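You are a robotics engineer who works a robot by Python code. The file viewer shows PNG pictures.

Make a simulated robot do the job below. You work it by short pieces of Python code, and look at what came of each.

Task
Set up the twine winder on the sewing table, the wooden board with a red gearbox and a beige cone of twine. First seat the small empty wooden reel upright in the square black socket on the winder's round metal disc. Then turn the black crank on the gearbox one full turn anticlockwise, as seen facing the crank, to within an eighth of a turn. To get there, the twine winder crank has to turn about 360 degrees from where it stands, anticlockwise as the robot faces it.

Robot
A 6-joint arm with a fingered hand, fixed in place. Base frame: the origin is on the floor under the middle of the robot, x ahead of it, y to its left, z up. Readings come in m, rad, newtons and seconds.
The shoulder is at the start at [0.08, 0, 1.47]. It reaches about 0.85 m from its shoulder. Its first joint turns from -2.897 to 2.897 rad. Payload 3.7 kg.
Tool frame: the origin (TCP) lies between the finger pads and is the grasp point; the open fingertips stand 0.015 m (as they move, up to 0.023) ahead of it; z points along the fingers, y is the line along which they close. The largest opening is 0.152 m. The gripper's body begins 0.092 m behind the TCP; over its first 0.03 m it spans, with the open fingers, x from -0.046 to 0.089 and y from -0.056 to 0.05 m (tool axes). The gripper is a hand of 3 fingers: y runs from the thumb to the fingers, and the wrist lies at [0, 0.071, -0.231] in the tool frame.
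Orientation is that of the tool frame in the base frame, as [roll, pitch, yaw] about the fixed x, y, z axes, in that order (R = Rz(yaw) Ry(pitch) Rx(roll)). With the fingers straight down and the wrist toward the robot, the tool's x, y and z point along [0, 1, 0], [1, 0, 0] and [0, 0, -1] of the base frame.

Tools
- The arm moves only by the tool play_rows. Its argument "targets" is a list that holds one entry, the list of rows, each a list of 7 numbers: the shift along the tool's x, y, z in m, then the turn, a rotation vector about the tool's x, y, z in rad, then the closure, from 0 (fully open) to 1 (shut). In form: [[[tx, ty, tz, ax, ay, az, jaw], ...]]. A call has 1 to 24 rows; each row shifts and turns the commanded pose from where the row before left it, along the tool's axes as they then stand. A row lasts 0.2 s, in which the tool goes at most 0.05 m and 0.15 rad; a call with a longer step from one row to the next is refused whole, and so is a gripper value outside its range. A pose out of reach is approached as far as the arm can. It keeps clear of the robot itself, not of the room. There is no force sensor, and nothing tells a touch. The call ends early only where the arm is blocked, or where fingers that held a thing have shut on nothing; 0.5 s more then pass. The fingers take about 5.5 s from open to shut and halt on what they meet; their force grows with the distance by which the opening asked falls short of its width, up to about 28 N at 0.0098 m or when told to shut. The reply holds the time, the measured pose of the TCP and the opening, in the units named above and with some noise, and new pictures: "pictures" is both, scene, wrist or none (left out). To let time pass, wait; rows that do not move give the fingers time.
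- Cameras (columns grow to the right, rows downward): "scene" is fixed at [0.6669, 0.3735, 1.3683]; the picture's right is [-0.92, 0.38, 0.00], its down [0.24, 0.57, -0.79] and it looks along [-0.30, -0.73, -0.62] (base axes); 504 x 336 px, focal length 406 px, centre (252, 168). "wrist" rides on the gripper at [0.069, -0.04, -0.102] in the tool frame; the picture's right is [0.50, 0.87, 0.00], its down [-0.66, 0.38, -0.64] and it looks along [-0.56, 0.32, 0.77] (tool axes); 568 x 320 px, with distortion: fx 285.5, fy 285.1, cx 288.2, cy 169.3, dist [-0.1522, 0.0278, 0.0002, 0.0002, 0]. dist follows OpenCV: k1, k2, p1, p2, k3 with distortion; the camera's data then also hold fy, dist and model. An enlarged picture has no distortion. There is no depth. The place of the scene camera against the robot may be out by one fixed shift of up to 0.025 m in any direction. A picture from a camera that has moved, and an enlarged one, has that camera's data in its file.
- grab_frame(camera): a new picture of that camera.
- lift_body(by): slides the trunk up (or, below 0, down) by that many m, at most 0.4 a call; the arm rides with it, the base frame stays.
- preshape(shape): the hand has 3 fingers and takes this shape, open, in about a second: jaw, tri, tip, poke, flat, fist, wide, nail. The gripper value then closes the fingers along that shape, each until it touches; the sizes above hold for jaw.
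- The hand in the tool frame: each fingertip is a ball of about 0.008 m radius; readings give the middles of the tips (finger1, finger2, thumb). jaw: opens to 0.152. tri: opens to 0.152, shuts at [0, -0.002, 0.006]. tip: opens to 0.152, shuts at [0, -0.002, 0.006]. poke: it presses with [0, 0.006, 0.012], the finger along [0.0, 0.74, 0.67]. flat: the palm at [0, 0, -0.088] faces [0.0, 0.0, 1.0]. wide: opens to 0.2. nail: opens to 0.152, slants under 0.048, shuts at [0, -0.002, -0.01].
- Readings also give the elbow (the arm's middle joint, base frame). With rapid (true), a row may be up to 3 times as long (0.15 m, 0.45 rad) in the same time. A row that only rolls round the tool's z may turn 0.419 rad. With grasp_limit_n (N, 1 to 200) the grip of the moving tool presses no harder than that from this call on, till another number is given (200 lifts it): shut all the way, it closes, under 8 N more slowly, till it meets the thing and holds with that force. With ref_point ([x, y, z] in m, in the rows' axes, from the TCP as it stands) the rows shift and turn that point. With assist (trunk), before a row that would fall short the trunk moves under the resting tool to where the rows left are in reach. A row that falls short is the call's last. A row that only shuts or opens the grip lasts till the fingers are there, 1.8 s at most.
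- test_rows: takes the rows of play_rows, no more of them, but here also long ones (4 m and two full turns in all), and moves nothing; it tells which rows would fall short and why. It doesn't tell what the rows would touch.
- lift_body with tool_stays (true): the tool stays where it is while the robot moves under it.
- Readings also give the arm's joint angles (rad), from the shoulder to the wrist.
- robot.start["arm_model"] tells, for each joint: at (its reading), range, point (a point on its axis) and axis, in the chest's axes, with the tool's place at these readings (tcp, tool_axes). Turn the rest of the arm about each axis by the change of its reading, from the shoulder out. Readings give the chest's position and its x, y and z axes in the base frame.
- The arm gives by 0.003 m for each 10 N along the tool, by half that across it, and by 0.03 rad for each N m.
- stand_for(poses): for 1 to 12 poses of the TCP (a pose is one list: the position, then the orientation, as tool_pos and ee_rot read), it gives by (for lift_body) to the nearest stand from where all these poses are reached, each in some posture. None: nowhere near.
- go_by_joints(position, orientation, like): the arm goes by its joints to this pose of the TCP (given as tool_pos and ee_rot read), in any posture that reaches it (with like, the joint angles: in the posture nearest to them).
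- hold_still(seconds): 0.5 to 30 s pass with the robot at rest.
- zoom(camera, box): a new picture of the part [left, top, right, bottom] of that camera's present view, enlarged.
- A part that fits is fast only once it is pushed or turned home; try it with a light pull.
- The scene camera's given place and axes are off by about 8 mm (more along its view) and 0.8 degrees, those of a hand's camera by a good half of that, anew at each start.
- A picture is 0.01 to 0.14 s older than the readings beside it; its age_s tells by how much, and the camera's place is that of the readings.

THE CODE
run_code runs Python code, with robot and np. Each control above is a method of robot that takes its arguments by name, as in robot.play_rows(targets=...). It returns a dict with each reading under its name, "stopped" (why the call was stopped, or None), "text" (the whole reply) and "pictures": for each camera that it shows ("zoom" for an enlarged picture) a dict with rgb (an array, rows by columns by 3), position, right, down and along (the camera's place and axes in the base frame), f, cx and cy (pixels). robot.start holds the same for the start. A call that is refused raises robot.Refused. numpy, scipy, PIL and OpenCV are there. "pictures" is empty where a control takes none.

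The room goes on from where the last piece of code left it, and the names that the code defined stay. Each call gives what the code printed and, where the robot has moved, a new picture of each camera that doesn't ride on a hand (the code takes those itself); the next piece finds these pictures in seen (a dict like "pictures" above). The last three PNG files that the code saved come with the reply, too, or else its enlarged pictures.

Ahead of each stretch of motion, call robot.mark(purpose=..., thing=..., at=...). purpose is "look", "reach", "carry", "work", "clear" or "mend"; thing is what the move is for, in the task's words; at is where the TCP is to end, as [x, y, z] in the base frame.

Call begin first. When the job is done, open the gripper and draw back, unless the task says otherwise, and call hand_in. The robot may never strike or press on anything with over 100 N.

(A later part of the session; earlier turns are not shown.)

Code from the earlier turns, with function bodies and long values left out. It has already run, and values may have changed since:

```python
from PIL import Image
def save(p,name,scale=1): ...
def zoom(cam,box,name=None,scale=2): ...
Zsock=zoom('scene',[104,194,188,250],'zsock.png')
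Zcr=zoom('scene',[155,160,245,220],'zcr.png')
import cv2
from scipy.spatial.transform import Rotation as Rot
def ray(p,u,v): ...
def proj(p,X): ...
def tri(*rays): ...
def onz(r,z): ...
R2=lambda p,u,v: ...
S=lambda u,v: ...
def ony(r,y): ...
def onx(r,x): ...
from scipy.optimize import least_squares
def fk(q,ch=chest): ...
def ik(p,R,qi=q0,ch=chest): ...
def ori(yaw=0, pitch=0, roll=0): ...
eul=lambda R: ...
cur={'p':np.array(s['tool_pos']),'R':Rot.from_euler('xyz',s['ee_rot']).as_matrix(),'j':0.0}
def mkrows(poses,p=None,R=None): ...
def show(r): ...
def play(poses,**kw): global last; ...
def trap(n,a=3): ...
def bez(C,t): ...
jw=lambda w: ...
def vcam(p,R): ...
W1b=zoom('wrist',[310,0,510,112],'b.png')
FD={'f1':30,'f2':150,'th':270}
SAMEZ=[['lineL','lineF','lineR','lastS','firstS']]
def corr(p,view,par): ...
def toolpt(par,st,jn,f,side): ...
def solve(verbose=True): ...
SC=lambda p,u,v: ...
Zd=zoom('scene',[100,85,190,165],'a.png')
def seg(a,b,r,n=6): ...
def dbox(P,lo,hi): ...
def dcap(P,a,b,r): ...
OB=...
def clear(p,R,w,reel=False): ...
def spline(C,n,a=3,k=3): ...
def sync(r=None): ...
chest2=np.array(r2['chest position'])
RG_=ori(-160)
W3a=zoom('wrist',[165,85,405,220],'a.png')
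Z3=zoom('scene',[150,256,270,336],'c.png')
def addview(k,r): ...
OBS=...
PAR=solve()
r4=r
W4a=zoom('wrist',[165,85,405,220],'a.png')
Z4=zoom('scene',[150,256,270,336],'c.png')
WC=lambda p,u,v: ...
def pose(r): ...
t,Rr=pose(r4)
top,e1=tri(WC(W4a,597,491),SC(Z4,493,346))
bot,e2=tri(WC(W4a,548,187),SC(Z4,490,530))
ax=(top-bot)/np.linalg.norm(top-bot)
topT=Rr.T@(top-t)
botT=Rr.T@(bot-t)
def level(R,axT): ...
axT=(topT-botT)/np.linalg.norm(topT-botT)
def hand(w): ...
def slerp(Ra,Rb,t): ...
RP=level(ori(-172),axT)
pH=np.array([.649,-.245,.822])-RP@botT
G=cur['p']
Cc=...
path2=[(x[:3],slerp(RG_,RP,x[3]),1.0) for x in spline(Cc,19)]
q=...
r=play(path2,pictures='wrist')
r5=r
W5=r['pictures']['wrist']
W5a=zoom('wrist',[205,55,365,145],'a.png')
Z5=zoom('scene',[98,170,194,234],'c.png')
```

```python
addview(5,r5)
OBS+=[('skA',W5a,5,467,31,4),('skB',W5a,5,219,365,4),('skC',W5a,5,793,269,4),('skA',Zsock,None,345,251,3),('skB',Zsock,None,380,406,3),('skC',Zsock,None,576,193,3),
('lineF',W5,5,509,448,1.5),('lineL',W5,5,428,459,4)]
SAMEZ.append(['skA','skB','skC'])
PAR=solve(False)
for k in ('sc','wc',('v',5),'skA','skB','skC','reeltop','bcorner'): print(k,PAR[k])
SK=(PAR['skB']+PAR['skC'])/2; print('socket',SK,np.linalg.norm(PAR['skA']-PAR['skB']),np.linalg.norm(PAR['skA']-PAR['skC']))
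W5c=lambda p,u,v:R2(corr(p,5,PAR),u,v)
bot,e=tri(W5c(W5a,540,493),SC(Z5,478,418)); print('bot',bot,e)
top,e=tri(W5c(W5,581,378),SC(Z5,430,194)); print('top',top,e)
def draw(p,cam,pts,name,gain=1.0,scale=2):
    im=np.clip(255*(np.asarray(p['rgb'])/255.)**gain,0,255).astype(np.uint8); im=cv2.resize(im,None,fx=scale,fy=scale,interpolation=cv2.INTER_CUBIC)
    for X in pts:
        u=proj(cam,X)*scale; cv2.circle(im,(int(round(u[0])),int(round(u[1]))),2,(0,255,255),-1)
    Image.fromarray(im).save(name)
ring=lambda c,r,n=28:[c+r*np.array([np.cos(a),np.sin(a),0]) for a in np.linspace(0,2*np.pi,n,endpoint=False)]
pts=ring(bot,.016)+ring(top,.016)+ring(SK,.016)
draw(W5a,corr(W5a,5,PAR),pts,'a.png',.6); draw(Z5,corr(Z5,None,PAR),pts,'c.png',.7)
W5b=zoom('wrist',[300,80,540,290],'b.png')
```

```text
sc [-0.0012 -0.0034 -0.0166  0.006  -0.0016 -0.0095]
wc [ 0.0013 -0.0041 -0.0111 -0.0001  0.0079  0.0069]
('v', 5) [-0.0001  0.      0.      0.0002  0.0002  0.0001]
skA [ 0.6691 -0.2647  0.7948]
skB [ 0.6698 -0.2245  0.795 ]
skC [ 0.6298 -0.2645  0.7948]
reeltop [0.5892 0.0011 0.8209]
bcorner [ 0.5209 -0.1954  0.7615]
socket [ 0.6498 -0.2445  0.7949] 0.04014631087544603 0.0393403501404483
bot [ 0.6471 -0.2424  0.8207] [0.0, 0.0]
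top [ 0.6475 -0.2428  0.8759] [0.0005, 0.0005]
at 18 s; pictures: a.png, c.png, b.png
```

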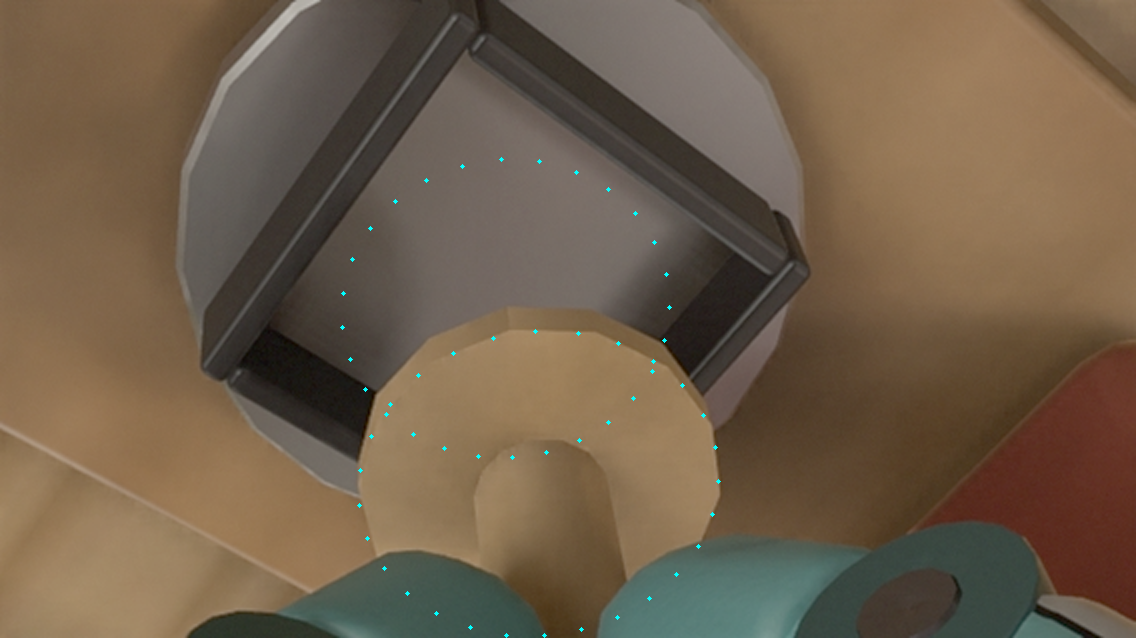

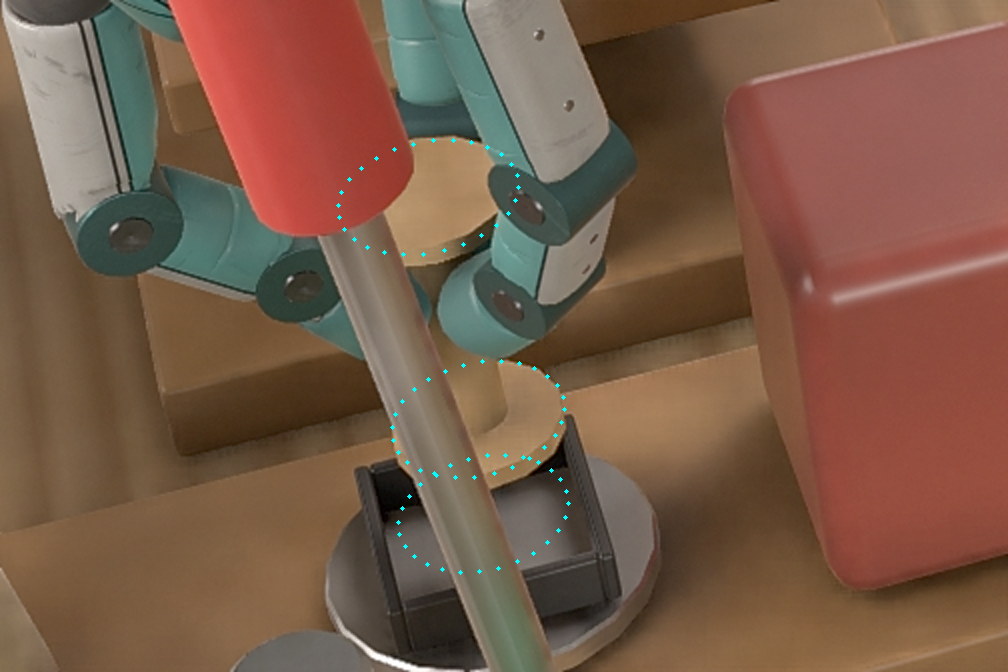

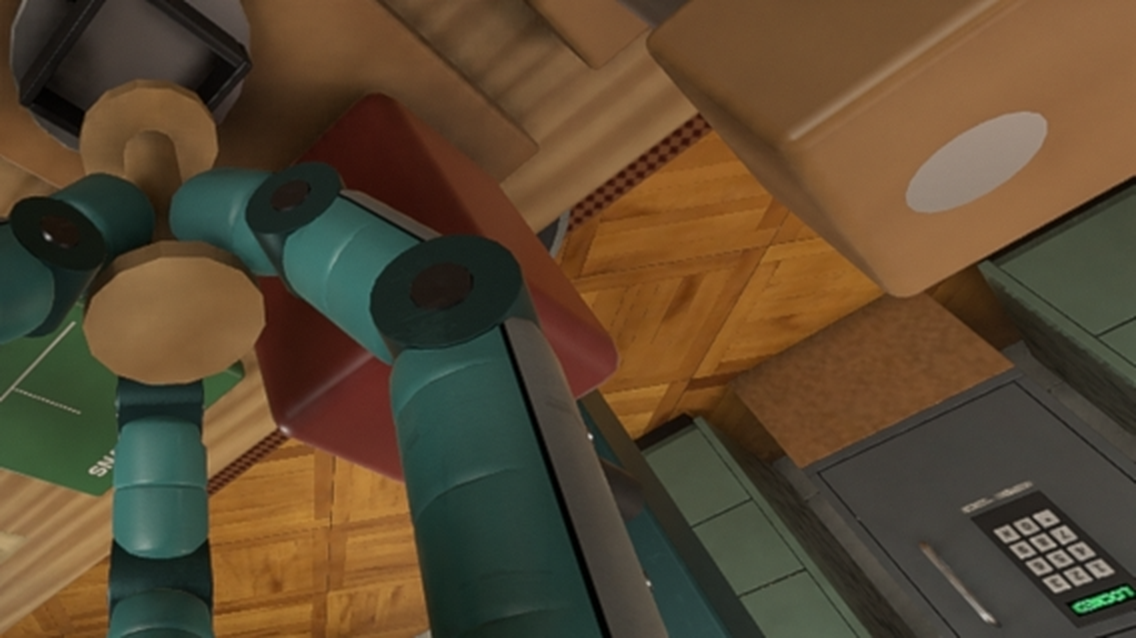

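```python
print('post cap',tri(W5c(W5b,977,162),SC(Zd,482,514)),'beam corner',tri(W5c(W5b,790,140),SC(Zd,413,559)))
print('floor corner',tri(W5c(W5a,735,251),SC(Zsock,578,245)))
print('board far corner',onz(W5c(W5b,539,148),0.776))
d=np.r_[(SK-bot)[:2],0]
p0=cur['p'].copy(); p1=p0+d+[0,0,-.019]
r=play([(p0+d*.6+[0,0,-.005],RP,1.0),(p0+d+[0,0,-.013],RP,1.0),(p1,RP,1.0)],pictures='wrist'); r6=r
W6=r['pictures']['wrist']
W6a=zoom('wrist',[205,60,365,150])
Z6=zoom('scene',[98,180,194,244])
t5,R5=pose(r5); botT=R5.T@(bot-t5); topT=R5.T@(top-t5)
t,Rr=pose(r6); b6=t+Rr@botT; print(b6,b6-SK)
pts=ring(b6,.016)+[PAR[k] for k in ('skA','skB','skC')]
draw(W6a,corr(W6a,99,PAR),pts,'a.png',.6); draw(Z6,corr(Z6,None,PAR),pts,'c.png',.7)
```

```text
post cap (array([ 0.6193, -0.3316,  0.911 ]), [0.0008, 0.0008]) beam corner (array([ 0.6377, -0.3209,  0.9093]), [0.0007, 0.0007])
floor corner (array([ 0.6315, -0.2604,  0.7861]), [0.0002, 0.0002])
board far corner [ 0.5205 -0.2936  0.776 ]
{'stopped': None, 'time_s': 19.2, 'tool_pos': [0.6522, -0.2463, 0.8417], 'ee_rot': [3.033, -0.013, -1.428], 'width': 0.0082, 'fingertips': [[0.01, 0.0062, 0.0057], [-0.0106, 0.0057, 0.0054], [0.0005, -0.0108, 0.0049]], 'joint angles': [0.442, 1.103, 0.0, 0.468, 0.344, -1.082, 2.468], 'chest position': [0.0013, 0.0002, 1.2349]}
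err [-0.0004 -0.0004 -0.0002] [0.0008 0.0038 0.0024]
[ 0.6502 -0.2444  0.8031] [0.0004 0.0001 0.0083]
at 19 s; pictures: scene, a.png, c.png
```

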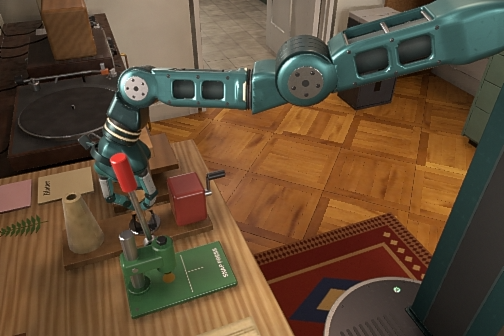

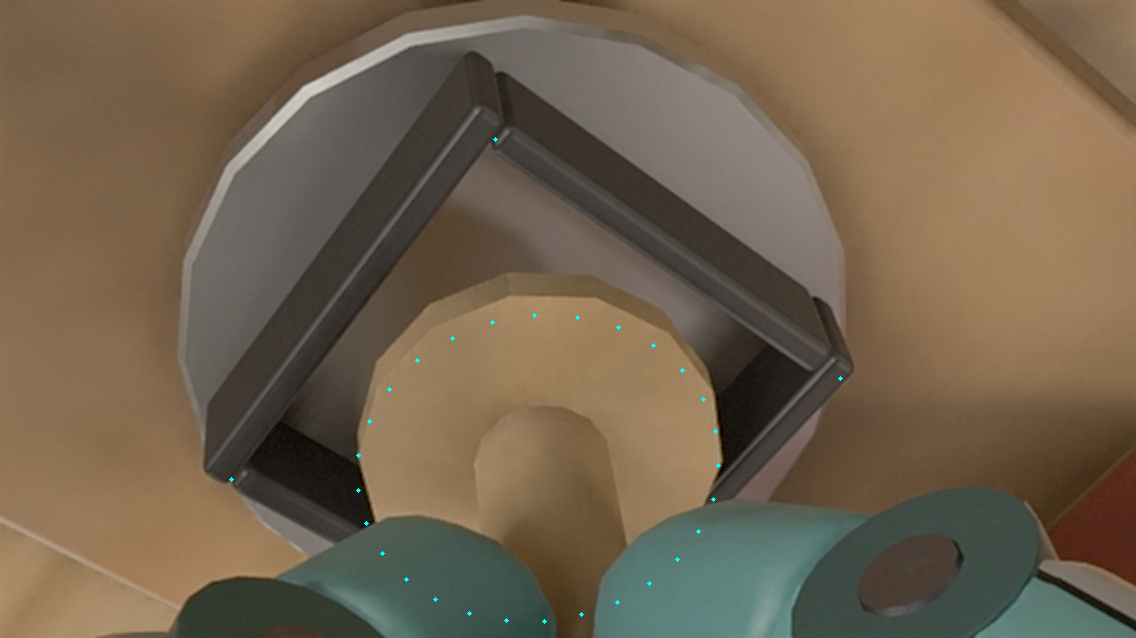

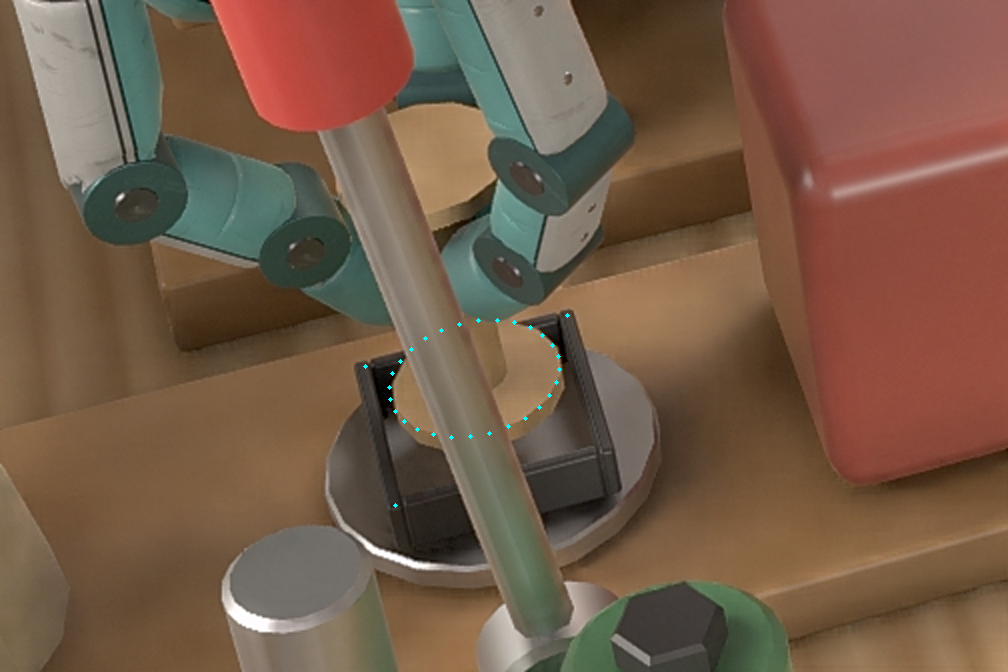

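```python
for p in (W5,W5a,W5b,W6,W6a): print({a:b for a,b in p.items() if a not in('rgb','dist')})
for i in range(3):
    r=robot.grab_frame(camera='wrist'); print(r['pictures']['wrist']['position'],r['pictures']['wrist']['along'],r.get('tool_pos'))
print(r['text'])
print(proj(corr(W6,99,PAR),b6),proj(corr(W5,99,PAR),bot))
```

```text
{'position': array([ 0.7096, -0.302 ,  0.9593]), 'right': array([-0.7818, -0.6154,  0.0999]), 'down': array([-0.4011,  0.6191,  0.6751]), 'along': array([-0.4773,  0.4877, -0.7309]), 'f': 285.5, 'cx': 288.2, 'cy': 169.3, 'fy': 285.1, 'model': 'radial', 'age_s': 0.036}
{'position': array([ 0.7096, -0.302 ,  0.9593]), 'right': array([-0.7818, -0.6154,  0.0999]), 'down': array([-0.4011,  0.6191,  0.6751]), 'along': array([-0.4773,  0.4877, -0.7309]), 'f': 962.2, 'cx': 295.4, 'cy': 401.3, 'age_s': 0.036}
{'position': array([ 0.7096, -0.302 ,  0.9593]), 'right': array([-0.7818, -0.6154,  0.0999]), 'down': array([-0.4011,  0.6191,  0.6751]), 'along': array([-0.4773,  0.4877, -0.7309]), 'f': 369.1, 'cx': 84.1, 'cy': 134.7, 'age_s': 0.036}
{'position': array([ 0.7126, -0.3045,  0.9403]), 'right': array([-0.7826, -0.6145,  0.0998]), 'down': array([-0.4022,  0.6214,  0.6724]), 'along': array([-0.4752,  0.486 , -0.7334]), 'f': 285.5, 'cx': 288.2, 'cy': 169.3, 'fy': 285.1, 'model': 'radial', 'age_s': 0.036}
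{'position': array([ 0.7126, -0.3045,  0.9403]), 'right': array([-0.7826, -0.6145,  0.0998]), 'down': array([-0.4022,  0.6214,  0.6724]), 'along': array([-0.4752,  0.486 , -0.7334]), 'f': 965.4, 'cx': 295.5, 'cy': 384.3, 'age_s': 0.036}
[ 0.7126 -0.3045  0.9403] [-0.4752  0.486  -0.7334] None
[ 0.7126 -0.3045  0.9403] [-0.4752  0.486  -0.7334] None
[ 0.7126 -0.3045  0.9403] [-0.4752  0.486  -0.7334] None
taken
[280.5791 126.4995] [280.8535 123.7496]
at 19 s; pictures: none, as the robot has not moved
```

```python
p0=cur['p'].copy()
path=[(p0+[0,0,-z],RP,1.0) for z in (.004,.008,.011,.0135,.015,.016)]
t=robot.test_rows(targets=[mkrows(path)]); print(t['text'])
if 'every row' in t['text']:
    r=play(path,pictures='wrist'); r7=r
    W7=r['pictures']['wrist']; save(W7,'w.png',2)
    W7a=zoom('wrist',[205,60,365,150])
    Z7=zoom('scene',[98,180,194,244])
    pts=ring(np.r_[SK[:2],.789],.016)
    draw(W7a,corr(W7a,99,PAR),[],'a.png',.6); draw(Z7,corr(Z7,None,PAR),pts,'c.png',.7)
```

```text
every row is in reach
fingertips at the last pose, as now bent (base frame): [[0.647, -0.256, 0.82], [0.644, -0.236, 0.821], [0.662, -0.243, 0.819]]
{'stopped': None, 'time_s': 20.9, 'tool_pos': [0.6511, -0.245, 0.8274], 'ee_rot': [3.033, -0.013, -1.43], 'width': 0.0082, 'fingertips': [[0.01, 0.0062, 0.0057], [-0.0106, 0.0057, 0.0054], [0.0, -0.0103, 0.0044]], 'joint angles': [0.442, 1.148, 0.0, 0.307, 0.368, -0.974, 2.421], 'chest position': [-0.0004, -0.0008, 1.236]}
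err [-0.0015  0.0009  0.0015] [0.0008 0.0038 0.0004]
at 21 s; pictures: scene, w.png, a.png, c.png
```

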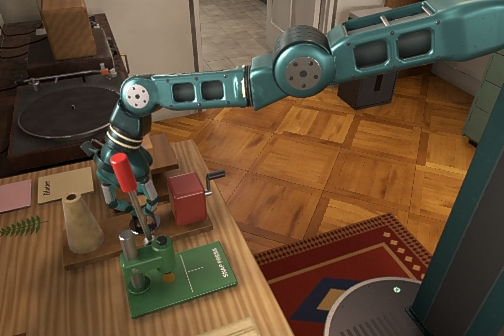

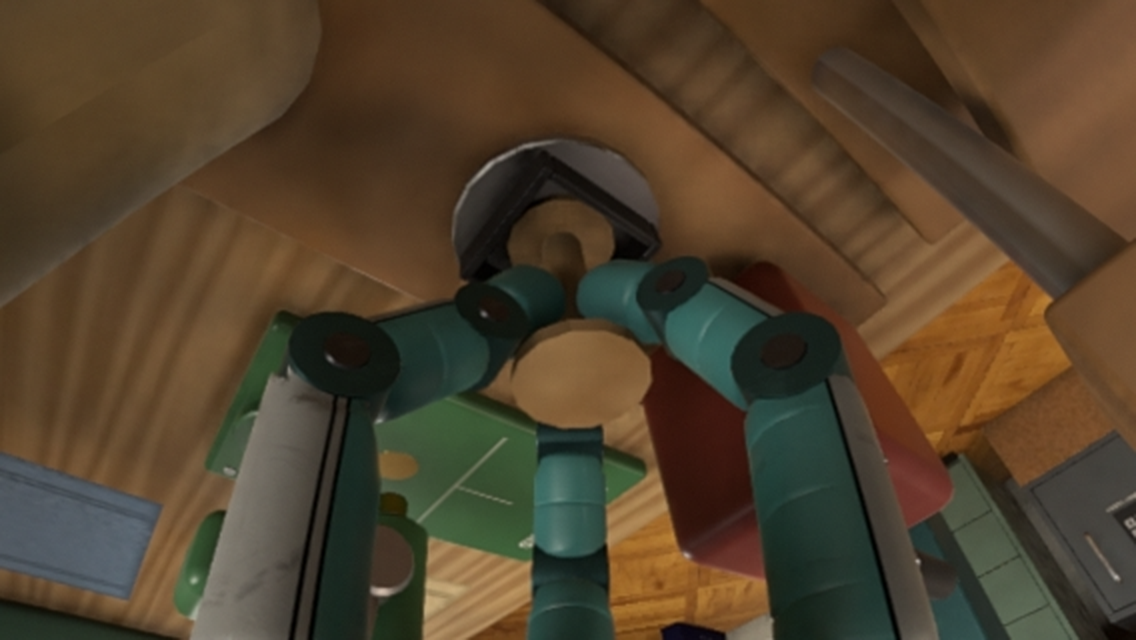

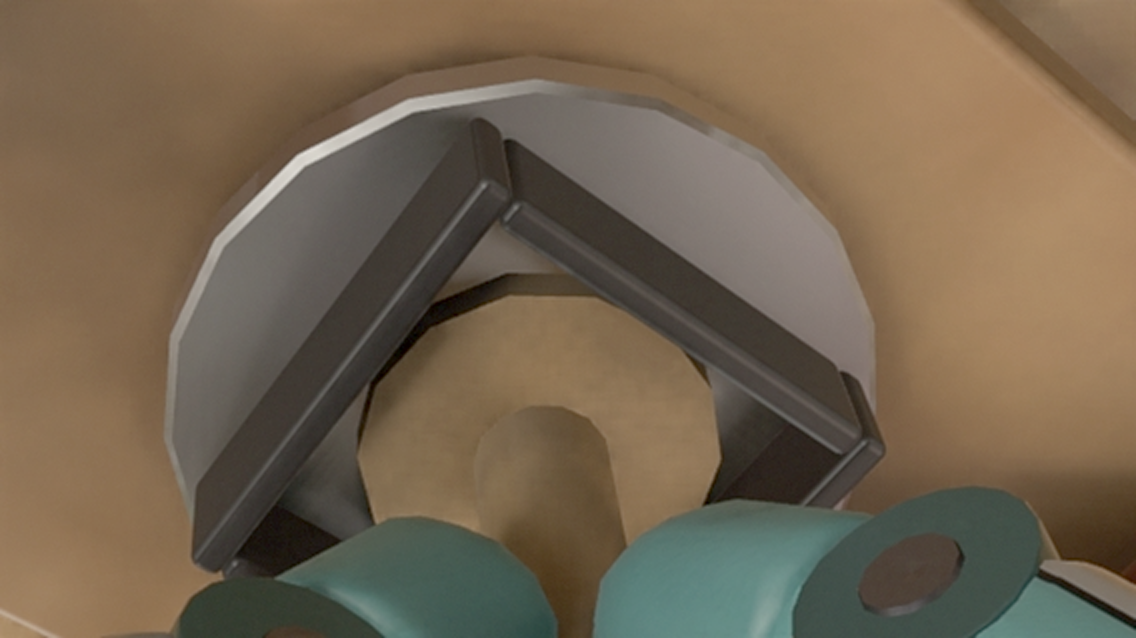

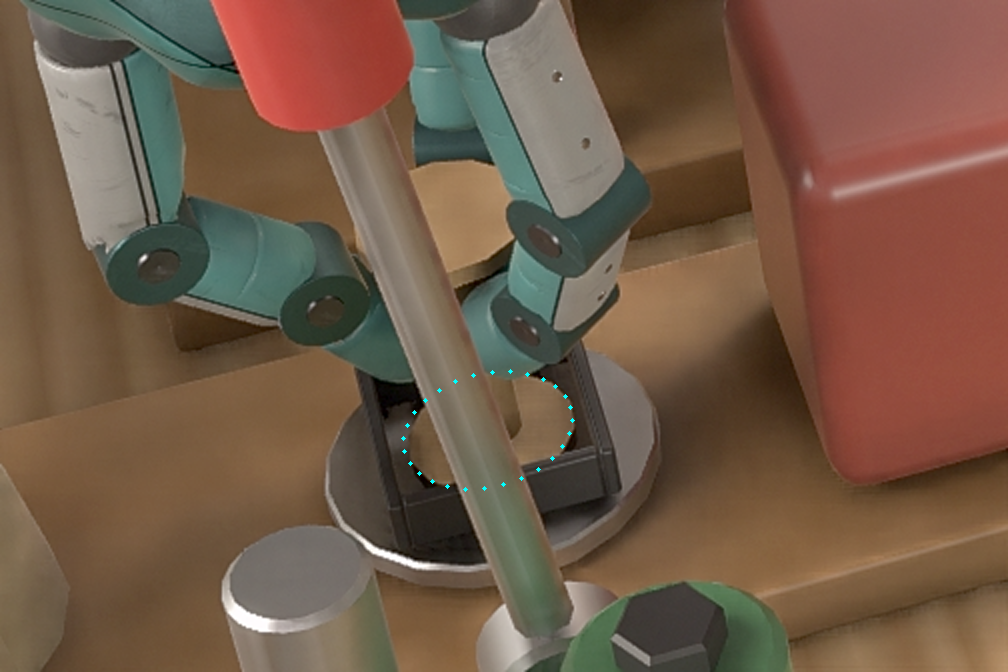

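```python
addview(7,r7)
OBS+=[('skA',W7a,7,500,199,4),('skB',W7a,7,213,562,4),('skC',W7a,7,869,450,4),('lineF',W7,7,512,503,1.5),('lineR',W7,7,507,438,1.5)]
PAR=solve(False)
SK=(PAR['skB']+PAR['skC'])/2
W7c=lambda p,u,v:R2(corr(p,7,PAR),u,v)
print(SK,PAR[('v',7)])
print('reel foot top',tri(W7c(W7a,540,460),SC(Z7,491,430)))
c7=corr(W7a,7,PAR); cs=corr(Zsock,None,PAR)
# disc top rim fit (inner edge of bevel)
pw=[(536,94),(415,110),(302,168),(220,247),(180,340),(177,440),(660,108),(765,163),(838,240)]
ps=[(305,385),(322,428),(365,462),(425,478),(660,395),(676,340),(660,275),(330,315)]
def f(x):
    o=[]
    for c,P in ((c7,pw),(cs,ps)):
        for u in P: o.append(np.linalg.norm(onz(R2(c,*u),x[2])[:2]-x[:2])-x[3])
    return np.array(o)
rr=least_squares(f,[.65,-.245,.785,.03]); print(rr.x,rr.fun)
W7b=zoom('wrist',[400,230,560,320],'b.png')
```

```text
[ 0.6501 -0.2446  0.7949] [-0.0003  0.0001  0.0002  0.0005  0.0006  0.0004]
reel foot top (array([ 0.6496, -0.245 ,  0.7881]), [0.0001, 0.0001])
[ 0.6498 -0.2446  0.7825  0.0313] [-0.0003  0.0001  0.0001  0.0006  0.0005  0.0003  0.      0.      0.0003  0.0001 -0.0001 -0.0004 -0.0009  0.001  -0.0004 -0.0003 -0.0005]
at 21 s; pictures: b.png
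```

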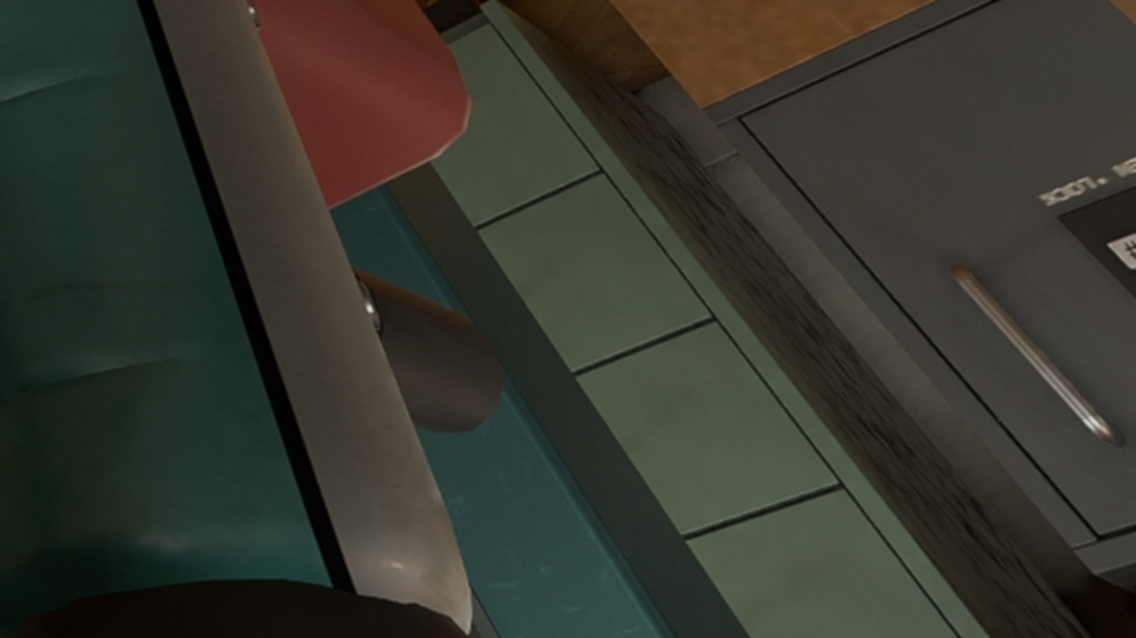

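```python
robot.mark(purpose='work',thing='small empty wooden reel',at=[0.652,-0.246,0.824])
p0=cur['p'].copy()
path=[(p0+[0,0,-z],RP,1.0) for z in (.0013,.0025)]
t=robot.test_rows(targets=[mkrows(path)]); print(t['text'])
r=play(path,pictures='wrist'); r8=r
W8=r['pictures']['wrist']
W8a=zoom('wrist',[205,60,365,150])
Z8=zoom('scene',[98,180,194,244])
draw(W8a,corr(W8a,99,PAR),[],'a.png',.6); draw(Z8,corr(Z8,None,PAR),pts,'c.png',.7)
```

```text
every row is in reach
fingertips at the last pose, as now bent (base frame): [[0.647, -0.256, 0.818], [0.644, -0.236, 0.819], [0.661, -0.244, 0.817]]
{'stopped': None, 'time_s': 21.8, 'tool_pos': [0.6516, -0.2452, 0.827], 'ee_rot': [3.038, -0.014, -1.431], 'width': 0.0086, 'fingertips': [[0.0097, 0.0061, 0.0051], [-0.0106, 0.0057, 0.0054], [0.0, -0.0103, 0.0044]], 'joint angles': [0.442, 1.155, 0.0, 0.293, 0.37, -0.965, 2.417], 'chest position': [-0.0015, 0.0003, 1.2345]}
err [-0.001   0.0007  0.0036] [ 0.0005 -0.0013 -0.0006]
at 22 s; pictures: scene, a.png, c.png
```

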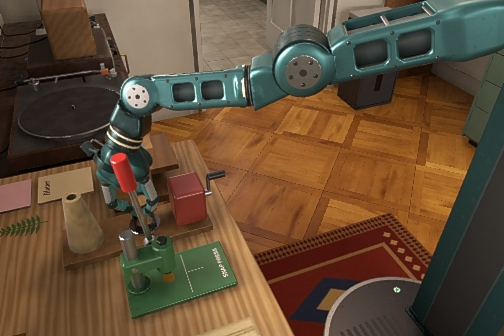

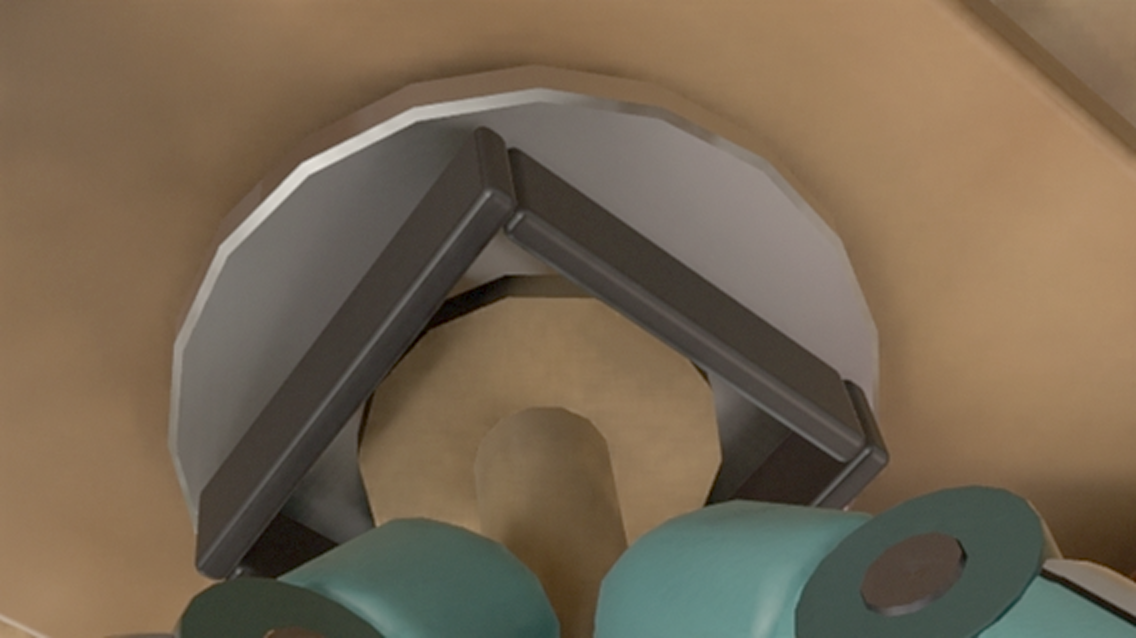

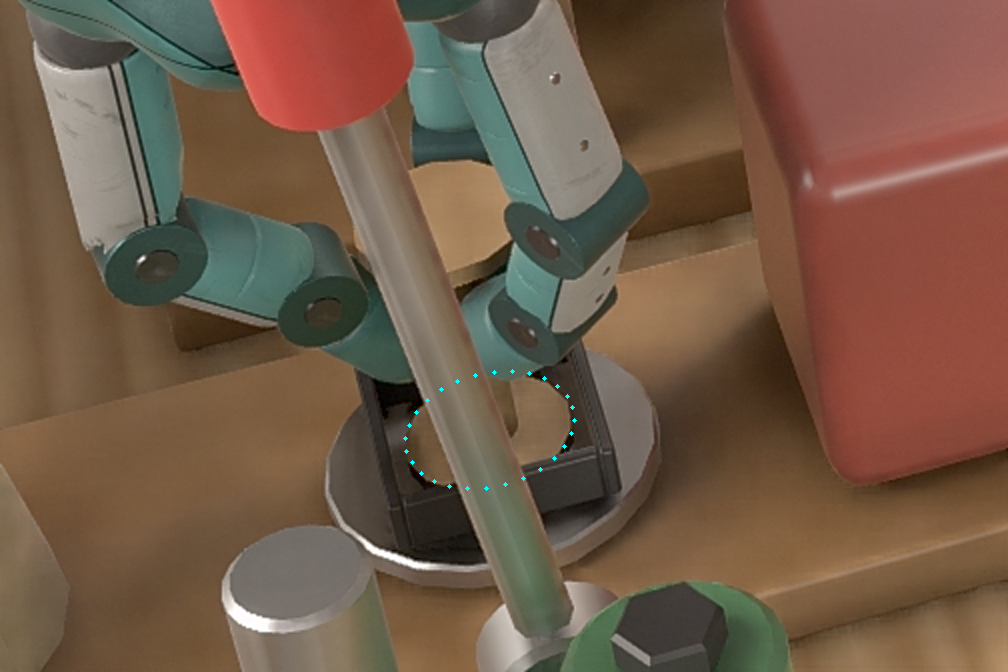

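```python
he,e=tri(W7c(W7b,447,374),SC(Zcr,777,147)); print('handle end',he,e)
print('root',ony(SC(Zcr,595,189),he[1]))
print('shaft end',ony(SC(Zcr,628,358),-0.2445),'arm foot',ony(SC(Zcr,603,364),-0.2445))
a=ony(SC(Zcr,680,127),he[1]);b=ony(SC(Zcr,698,207),he[1]); o,d=SC(Zcr,690,167); print('handle dia',np.linalg.norm(np.cross(a-b,d)))
zt=PAR['bcorner'][2]
print('table z',zt,'edge',onz(SC(Zcr,546,0),zt),onz(SC(Zcr,795,483),zt),onz(SC(Zcr,890,668),zt))
print('edge from wrist',onz(R2(corr(W1b,1,PAR),1130,380),zt),onz(R2(corr(W1b,1,PAR),680,636),zt))
```

```text
handle end [ 0.4752 -0.2444  0.8629] [0.0005, 0.0005]
root [ 0.5102 -0.2444  0.8628]
shaft end [ 0.5063 -0.2445  0.8209] arm foot [ 0.5112 -0.2445  0.821 ]
handle dia 0.014983849012170376
table z 0.7613963131392124 edge [ 0.4685 -0.4373  0.7614] [ 0.4691 -0.2623  0.7614] [ 0.4693 -0.2062  0.7614]
edge from wrist [ 0.4703 -0.1717  0.7614] [ 0.4712 -0.0968  0.7614]
at 22 s; pictures: none, as the robot has not moved
```

```python
CY,CZ,CR=-0.2445,0.821,0.042
OB['beam']=lambda P:dbox(P,[.6,-.51,.886],[.639,-.32,.911])
OB['reel']=lambda P:np.maximum(np.linalg.norm(P[:,:2]-[.6497,-.245],axis=1)-.016,P[:,2]-.844)
OB['table']=lambda P:dbox(P,[.469,-.53,.73],[1.2,.5,.7614])
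PHI=[0.0]
hp=lambda ph:np.array([0,CY+CR*np.sin(ph),CZ+CR*np.cos(ph)])   # ph>0: anticlockwise for the robot (top -> its left)
X=np.array([1.,0,0])
OB['handle']=lambda P:dcap(P,hp(PHI[0])+.48*X,hp(PHI[0])+.51*X,.0075)
OB['crankarm']=lambda P:np.minimum(dcap(P,hp(PHI[0])+.511*X,[.511,CY,CZ],.004),dcap(P,[.512,CY,CZ],[.53,CY,CZ],.007))
def crankpose(ph,roll,xc=.486):
    al=24-9*np.cos(ph); R=ori(0,90-al,roll); ca=np.cos(np.radians(al))
    f=lambda rho:(0.866*rho)**2+(0.5*rho*ca-(.014-rho*ca))**2-.014**2
    from scipy.optimize import brentq
    rho=brentq(f,.012,.018); dl=.014-rho*ca
    return hp(ph)+xc*X+[0,0,dl]-R@[0,0,.0057],R
for roll,qs in ((180,[1,0,0,1.5,2.1,-1.1,1.]),(60,[1,.3,0,1.4,1,-1.8,-.2])):
    q=np.array(qs,float)
    for d in range(0,360,45):
        p,R=crankpose(np.radians(d),roll); q,e=ik(p,R,q,chest2); print(roll,d,p,q,e,fk(q,chest2)[2][3])
    p,R=crankpose(0,roll); q,e=ik(p-[.04,0,0],R,q,chest2); print('pre',q,e,fk(q,chest2)[2][3])
```

```text
180 0 [ 0.4805 -0.2445  0.8647] [ 0.9972 -0.0166  0.      1.6004  2.0712 -1.0505  1.3171] 0.0 [ 0.0972 -0.0243  0.8879]
180 45 [ 0.4806 -0.2148  0.8528] [ 0.937  -0.0882  0.      1.6734  2.0346 -0.9848  1.3132] 0.0 [ 0.0842 -0.0035  0.8867]
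180 90 [ 0.4808 -0.2025  0.824 ] [ 0.9025 -0.1125  0.      1.6898  1.9167 -0.9306  1.3638] 0.0 [0.0791 0.0031 0.8867]
180 135 [ 0.4811 -0.2148  0.7953] [ 0.9161 -0.0743  0.      1.6422  1.7839 -0.9276  1.4392] 0.0 [ 0.0871 -0.0073  0.8868]
180 180 [ 0.4812 -0.2445  0.7834] [ 0.9691  0.0022  0.      1.5549  1.728  -0.9764  1.4706] 0.0 [ 0.1016 -0.0291  0.8885]
180 225 [ 0.4811 -0.2742  0.7953] [ 1.0292  0.072   0.      1.4765  1.7793 -1.0423  1.4449] 0.0 [ 0.112  -0.0506  0.8918]
180 270 [ 0.4808 -0.2865  0.824 ] [ 1.0617  0.0957  0.      1.456   1.8977 -1.0893  1.3974] 0.0 [ 0.1142 -0.0586  0.8933]
180 315 [ 0.4806 -0.2742  0.8528] [ 1.0483  0.0593  0.      1.509   2.0154 -1.0923  1.3522] 0.0 [ 0.1089 -0.0475  0.8911]
pre [ 1.1211 -0.0743  0.      1.6624  2.042  -1.1581  1.3861] 0.0 [ 0.0855 -0.0083  0.8868]
60 0 [ 0.4805 -0.2445  0.8647] [ 1.0254  0.1937  0.      1.7279  1.1014 -1.8774 -0.0052] 0.0 [ 0.1332 -0.0852  0.9016]
60 45 [ 0.4806 -0.2148  0.8528] [ 0.9677  0.1284  0.      1.8071  1.0614 -1.8599  0.0506] 0.0 [ 0.1258 -0.0643  0.8957]
60 90 [ 0.4808 -0.2025  0.824 ] [ 0.9146  0.1179  0.      1.7965  0.9731 -1.8673  0.1002] 0.0 [ 0.127  -0.059   0.8949]
60 135 [ 0.4811 -0.2148  0.7953] [ 0.9011  0.1688  0.      1.6994  0.8886 -1.8924  0.1097] 0.0 [ 0.1383 -0.0717  0.8992]
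60 180 [ 0.4812 -0.2445  0.7834] [ 0.935   0.249   0.      1.573   0.8483 -1.913   0.0658] 0.0 [ 0.1514 -0.0947  0.9076]
60 225 [ 0.4811 -0.2742  0.7953] [ 0.9932  0.3115  0.      1.494   0.8762 -1.9213 -0.0015] 0.0 [ 0.1566 -0.1152  0.9156]
60 270 [ 0.4808 -0.2865  0.824 ] [ 1.0421  0.3213  0.      1.5085  0.9645 -1.9199 -0.046 ] 0.0 [ 0.1524 -0.1214  0.917 ]
60 315 [ 0.4806 -0.2742  0.8528] [ 1.0551  0.2731  0.      1.6052  1.0612 -1.9041 -0.0441] 0.0 [ 0.1434 -0.1091  0.9105]
pre [ 1.1265  0.1396  0.      1.8011  1.128  -1.9707 -0.0313] 0.0 [ 0.1166 -0.0739  0.8966]
at 22 s; pictures: none, as the robot has not moved
```

```python
robot.mark(purpose='clear',thing='small empty wooden reel',at=[0.652,-0.245,0.89])
p0=cur['p']+[0,0,.0028]
r=play([(p0,RP,jw(.008)),(p0,RP,jw(.046))],pictures='wrist'); r9=r
W9=r['pictures']['wrist']; save(W9,'w.png',2)
Z9=zoom('scene',[98,175,194,239],'c.png')
t,Rr=pose(r9); print([t+Rr@np.array(f)-np.r_[SK[:2],0] for f in r9['fingertips']])
```

```text
{'stopped': None, 'time_s': 23.8, 'tool_pos': [0.651, -0.2454, 0.8258], 'ee_rot': [3.032, -0.011, -1.429], 'width': 0.0457, 'fingertips': [[0.0275, 0.0156, 0.0059], [-0.0268, 0.017, 0.006], [0.0002, -0.0316, 0.0059]], 'joint angles': [0.442, 1.152, 0.0, 0.305, 0.367, -0.976, 2.423], 'chest position': [0.0007, -0.0007, 1.2348]}
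err [-0.0016  0.0005 -0.0004] [0.0027 0.0051 0.0014]
[array([-0.0112, -0.0303,  0.8219]), array([-0.0202,  0.0232,  0.8214]), array([0.0314, 0.0033, 0.8165])]
at 24 s; pictures: scene, w.png, c.png
```

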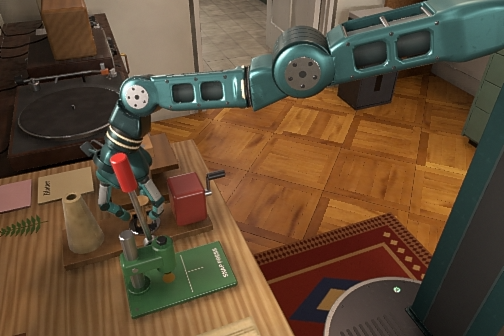

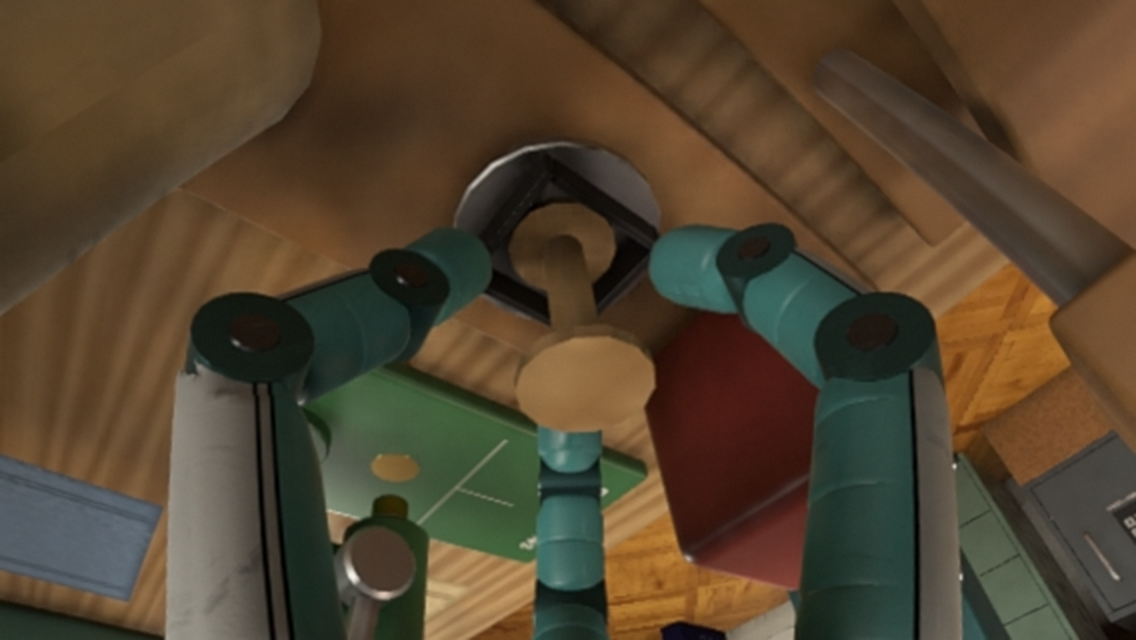

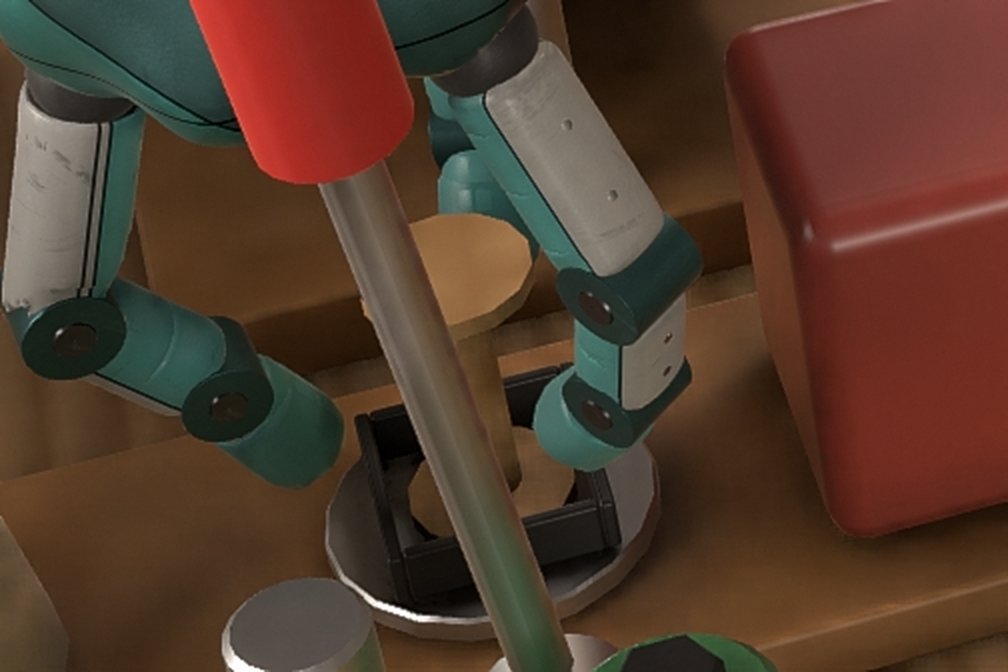

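```python
pC,RC=crankpose(0,180)
pre=pC+[-.032,0,.002]
p0=cur['p']
Cc=[[*p0,0],[p0[0],p0[1],.86,0],[p0[0],p0[1]+.002,.89,.02],[.635,-.242,.915,.12],[.54,-.2445,.925,.45],[.45,-.2445,.925,.78],[.425,-.2445,.875,.97],[*pre,1]]
XS=spline(Cc,20)
path3=[(x[:3],slerp(RP,RC,x[3]),jw(.046 if i<7 else max(.034,.046-.004*(i-6)))) for i,x in enumerate(XS)]
q=np.array(r9['joint angles'])
rows=np.array(mkrows(path3)); print(np.linalg.norm(rows[:,:3],axis=1).max(),np.linalg.norm(rows[:,3:6],axis=1).max())
for p,R,j in path3:
    q,e=ik(p,R,q,chest2); print(p,q,e,clear(p,R,.152*(1-j)))
circ=[crankpose(np.radians(d),180)+(1.0,) for d in range(0,361,20)]
print(robot.test_rows(targets=[mkrows(path3)])['text'])
print(robot.test_rows(targets=[mkrows(path3[3::4]+circ)])['text'])
```

```text
0.018208704006988898 0.11055140998657996
[ 0.6526 -0.2459  0.8322] [ 0.443   1.0966  0.      0.47    0.346  -1.0738  2.4643] 0.0 [(0.002, 'reel', 'f2'), (0.011, 'beam', 'f1')]
[ 0.6525 -0.2458  0.8444] [ 0.4432  1.0791  0.      0.5545  0.3358 -1.1357  2.4889] 0.0 [(0.002, 'reel', 'f2'), (0.011, 'beam', 'f1')]
[ 0.6523 -0.2453  0.8626] [ 0.4442  1.0598  0.      0.6647  0.3282 -1.2154  2.5185] 0.0 [(0.003, 'reel', 'f2'), (0.011, 'beam', 'f1')]
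[ 0.6508 -0.2445  0.8807] [ 0.4483  1.0293  0.      0.796   0.3308 -1.2929  2.5463] 0.0 [(0.017, 'beam', 'f1'), (0.018, 'reel', 'th')]
[ 0.645  -0.2433  0.8978] [ 0.4619  0.9637  0.      0.9923  0.353  -1.3727  2.5749] 0.0 [(0.022, 'beam', 'f1'), (0.032, 'post', 'f1')]
[ 0.6311 -0.2427  0.9091] [ 0.4919  0.8604  0.      1.2338  0.4016 -1.4309  2.5979] 0.0 [(0.025, 'beam', 'f1'), (0.035, 'post', 'f1')]
[ 0.6138 -0.2428  0.9147] [ 0.5301  0.759   0.      1.436   0.4609 -1.4505  2.6095] 0.0 [(0.026, 'beam', 'f1'), (0.04, 'gear', 'f2')]
[ 0.5959 -0.2431  0.9181] [ 0.5728  0.6657  0.      1.599   0.5253 -1.4441  2.6116] 0.0 [(0.034, 'beam', 'f1'), (0.041, 'gear', 'f2')]
[ 0.5779 -0.2434  0.9204] [ 0.6198  0.577   0.      1.7335  0.5955 -1.4191  2.6042] 0.0 [(0.043, 'gear', 'f2'), (0.047, 'beam', 'f1')]
[ 0.5597 -0.2438  0.9221] [ 0.6713  0.4908  0.      1.8446  0.6732 -1.3792  2.5851] 0.0 [(0.044, 'gear', 'f2'), (0.047, 'handle', 'f2')]
[ 0.5416 -0.2441  0.9233] [ 0.7275  0.4056  0.      1.9346  0.7609 -1.328   2.5514] 0.0 [(0.039, 'handle', 'f2'), (0.042, 'crankarm', 'f2')]
[ 0.5234 -0.2443  0.924 ] [ 0.7886  0.3208  0.      2.004   0.862  -1.2688  2.4992] 0.0 [(0.035, 'handle', 'f2'), (0.038, 'crankarm', 'f2')]
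[ 0.5052 -0.2444  0.9239] [ 0.8544  0.2358  0.      2.0516  0.982  -1.2054  2.422 ] 0.0 [(0.034, 'handle', 'f2'), (0.039, 'crankarm', 'f2')]
[ 0.4871 -0.2445  0.9221] [ 0.9245  0.1508  0.      2.0738  1.1277 -1.1439  2.3115] 0.0 [(0.032, 'handle', 'f2'), (0.043, 'crankarm', 'f2')]
[ 0.4694 -0.2445  0.9175] [ 0.9964  0.0684  0.      2.0643  1.3041 -1.095   2.1606] 0.0 [(0.03, 'handle', 'f2'), (0.05, 'crankarm', 'f1')]
[ 0.4534 -0.2445  0.909 ] [ 1.0639 -0.0044  0.      2.0162  1.5056 -1.0731  1.9715] 0.0 [(0.03, 'handle', 'f2'), (0.056, 'crankarm', 'f1')]
[ 0.4408 -0.2445  0.896 ] [ 1.1174 -0.0582  0.      1.9254  1.7146 -1.0871  1.7606] 0.0 [(0.031, 'handle', 'f1'), (0.061, 'crankarm', 'f1')]
[ 0.4361 -0.2445  0.8789] [ 1.1377 -0.0819  0.      1.7846  1.9187 -1.127   1.5369] 0.0 [(0.029, 'handle', 'f1'), (0.057, 'crankarm', 'th')]
[ 0.443  -0.2445  0.8693] [ 1.1135 -0.0729  0.      1.6908  2.0163 -1.1371  1.4173] 0.0 [(0.02, 'handle', 'th'), (0.048, 'crankarm', 'th')]
[ 0.4485 -0.2445  0.8667] [ 1.095  -0.0645  0.      1.6598  2.044  -1.1315  1.38  ] 0.0 [(0.015, 'handle', 'th'), (0.042, 'crankarm', 'th')]
every row is in reach
fingertips at the last pose, as now bent (base frame): [[0.45, -0.27, 0.85], [0.45, -0.216, 0.85], [0.462, -0.243, 0.896]]
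every row is in reach
fingertips at the last pose, as now bent (base frame): [[0.482, -0.27, 0.848], [0.482, -0.216, 0.848], [0.494, -0.243, 0.894]]
at 24 s; pictures: scene
```

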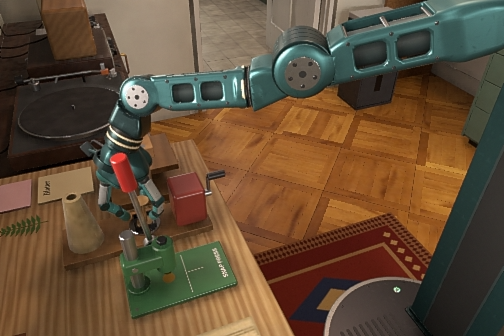

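```python
p0=cur['p'].copy(); up=np.array([.6505,-.2445,.888])
r=play([(bez([p0,p0+[-.0015,.0005,.02],up],t),RP,jw(.046)) for t in trap(4,2)])
if not r['stopped']:
    Cc=[[*up,0],[.635,-.242,.915,.12],[.54,-.2445,.922,.45],[.45,-.2445,.92,.78],[.428,-.2445,.875,.97],[*pre,1]]
    path3=[(x[:3],slerp(RP,RC,x[3]),jw(max(.034,.046-.004*i))) for i,x in enumerate(spline(Cc,14,2))]
    rows=np.array(mkrows(path3)); print(np.linalg.norm(rows[:,3:6],axis=1).max(),min(clear(p,R,.152*(1-j))[0] for p,R,j in path3))
    robot.mark(purpose='reach',thing='black crank on the gearbox',at=[round(float(v),3) for v in pC])
    r=play(path3,pictures='wrist'); r10=r
    W10=r['pictures']['wrist']; save(W10,'w.png',2)
    W10a=zoom('wrist',[165,45,405,180],'a.png')
    Z10=zoom('scene',[165,140,285,220],'c.png')
```

```text
{'stopped': None, 'time_s': 24.9, 'tool_pos': [0.6514, -0.2444, 0.8879], 'ee_rot': [3.035, -0.015, -1.428], 'width': 0.0457, 'fingertips': [[0.0275, 0.0156, 0.0059], [-0.0268, 0.017, 0.006], [0.0002, -0.0316, 0.0059]], 'joint angles': [0.44, 1.077, 0.0, 0.705, 0.314, -1.281, 2.545], 'chest position': [0.0006, -0.0008, 1.2347]}
err [ 0.0009  0.0001 -0.0001] [-0.0009  0.0016  0.0024]
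0.1270193320397765 (0.015, 'handle', 'th')
{'stopped': None, 'time_s': 28.2, 'tool_pos': [0.4497, -0.2435, 0.8673], 'ee_rot': [-1.837, 0.0, -1.571], 'width': 0.0335, 'fingertips': [[0.0215, 0.0128, 0.0061], [-0.0216, 0.0135, 0.0059], [0.0, -0.0246, 0.0059]], 'joint angles': [1.087, -0.065, 0.0, 1.649, 2.046, -1.127, 1.365], 'chest position': [0.0006, -0.0006, 1.2348]}
err [0.0012 0.001  0.0006] [ 0.      0.0044 -0.0002]
at 28 s; pictures: scene, w.png, a.png, c.png
```

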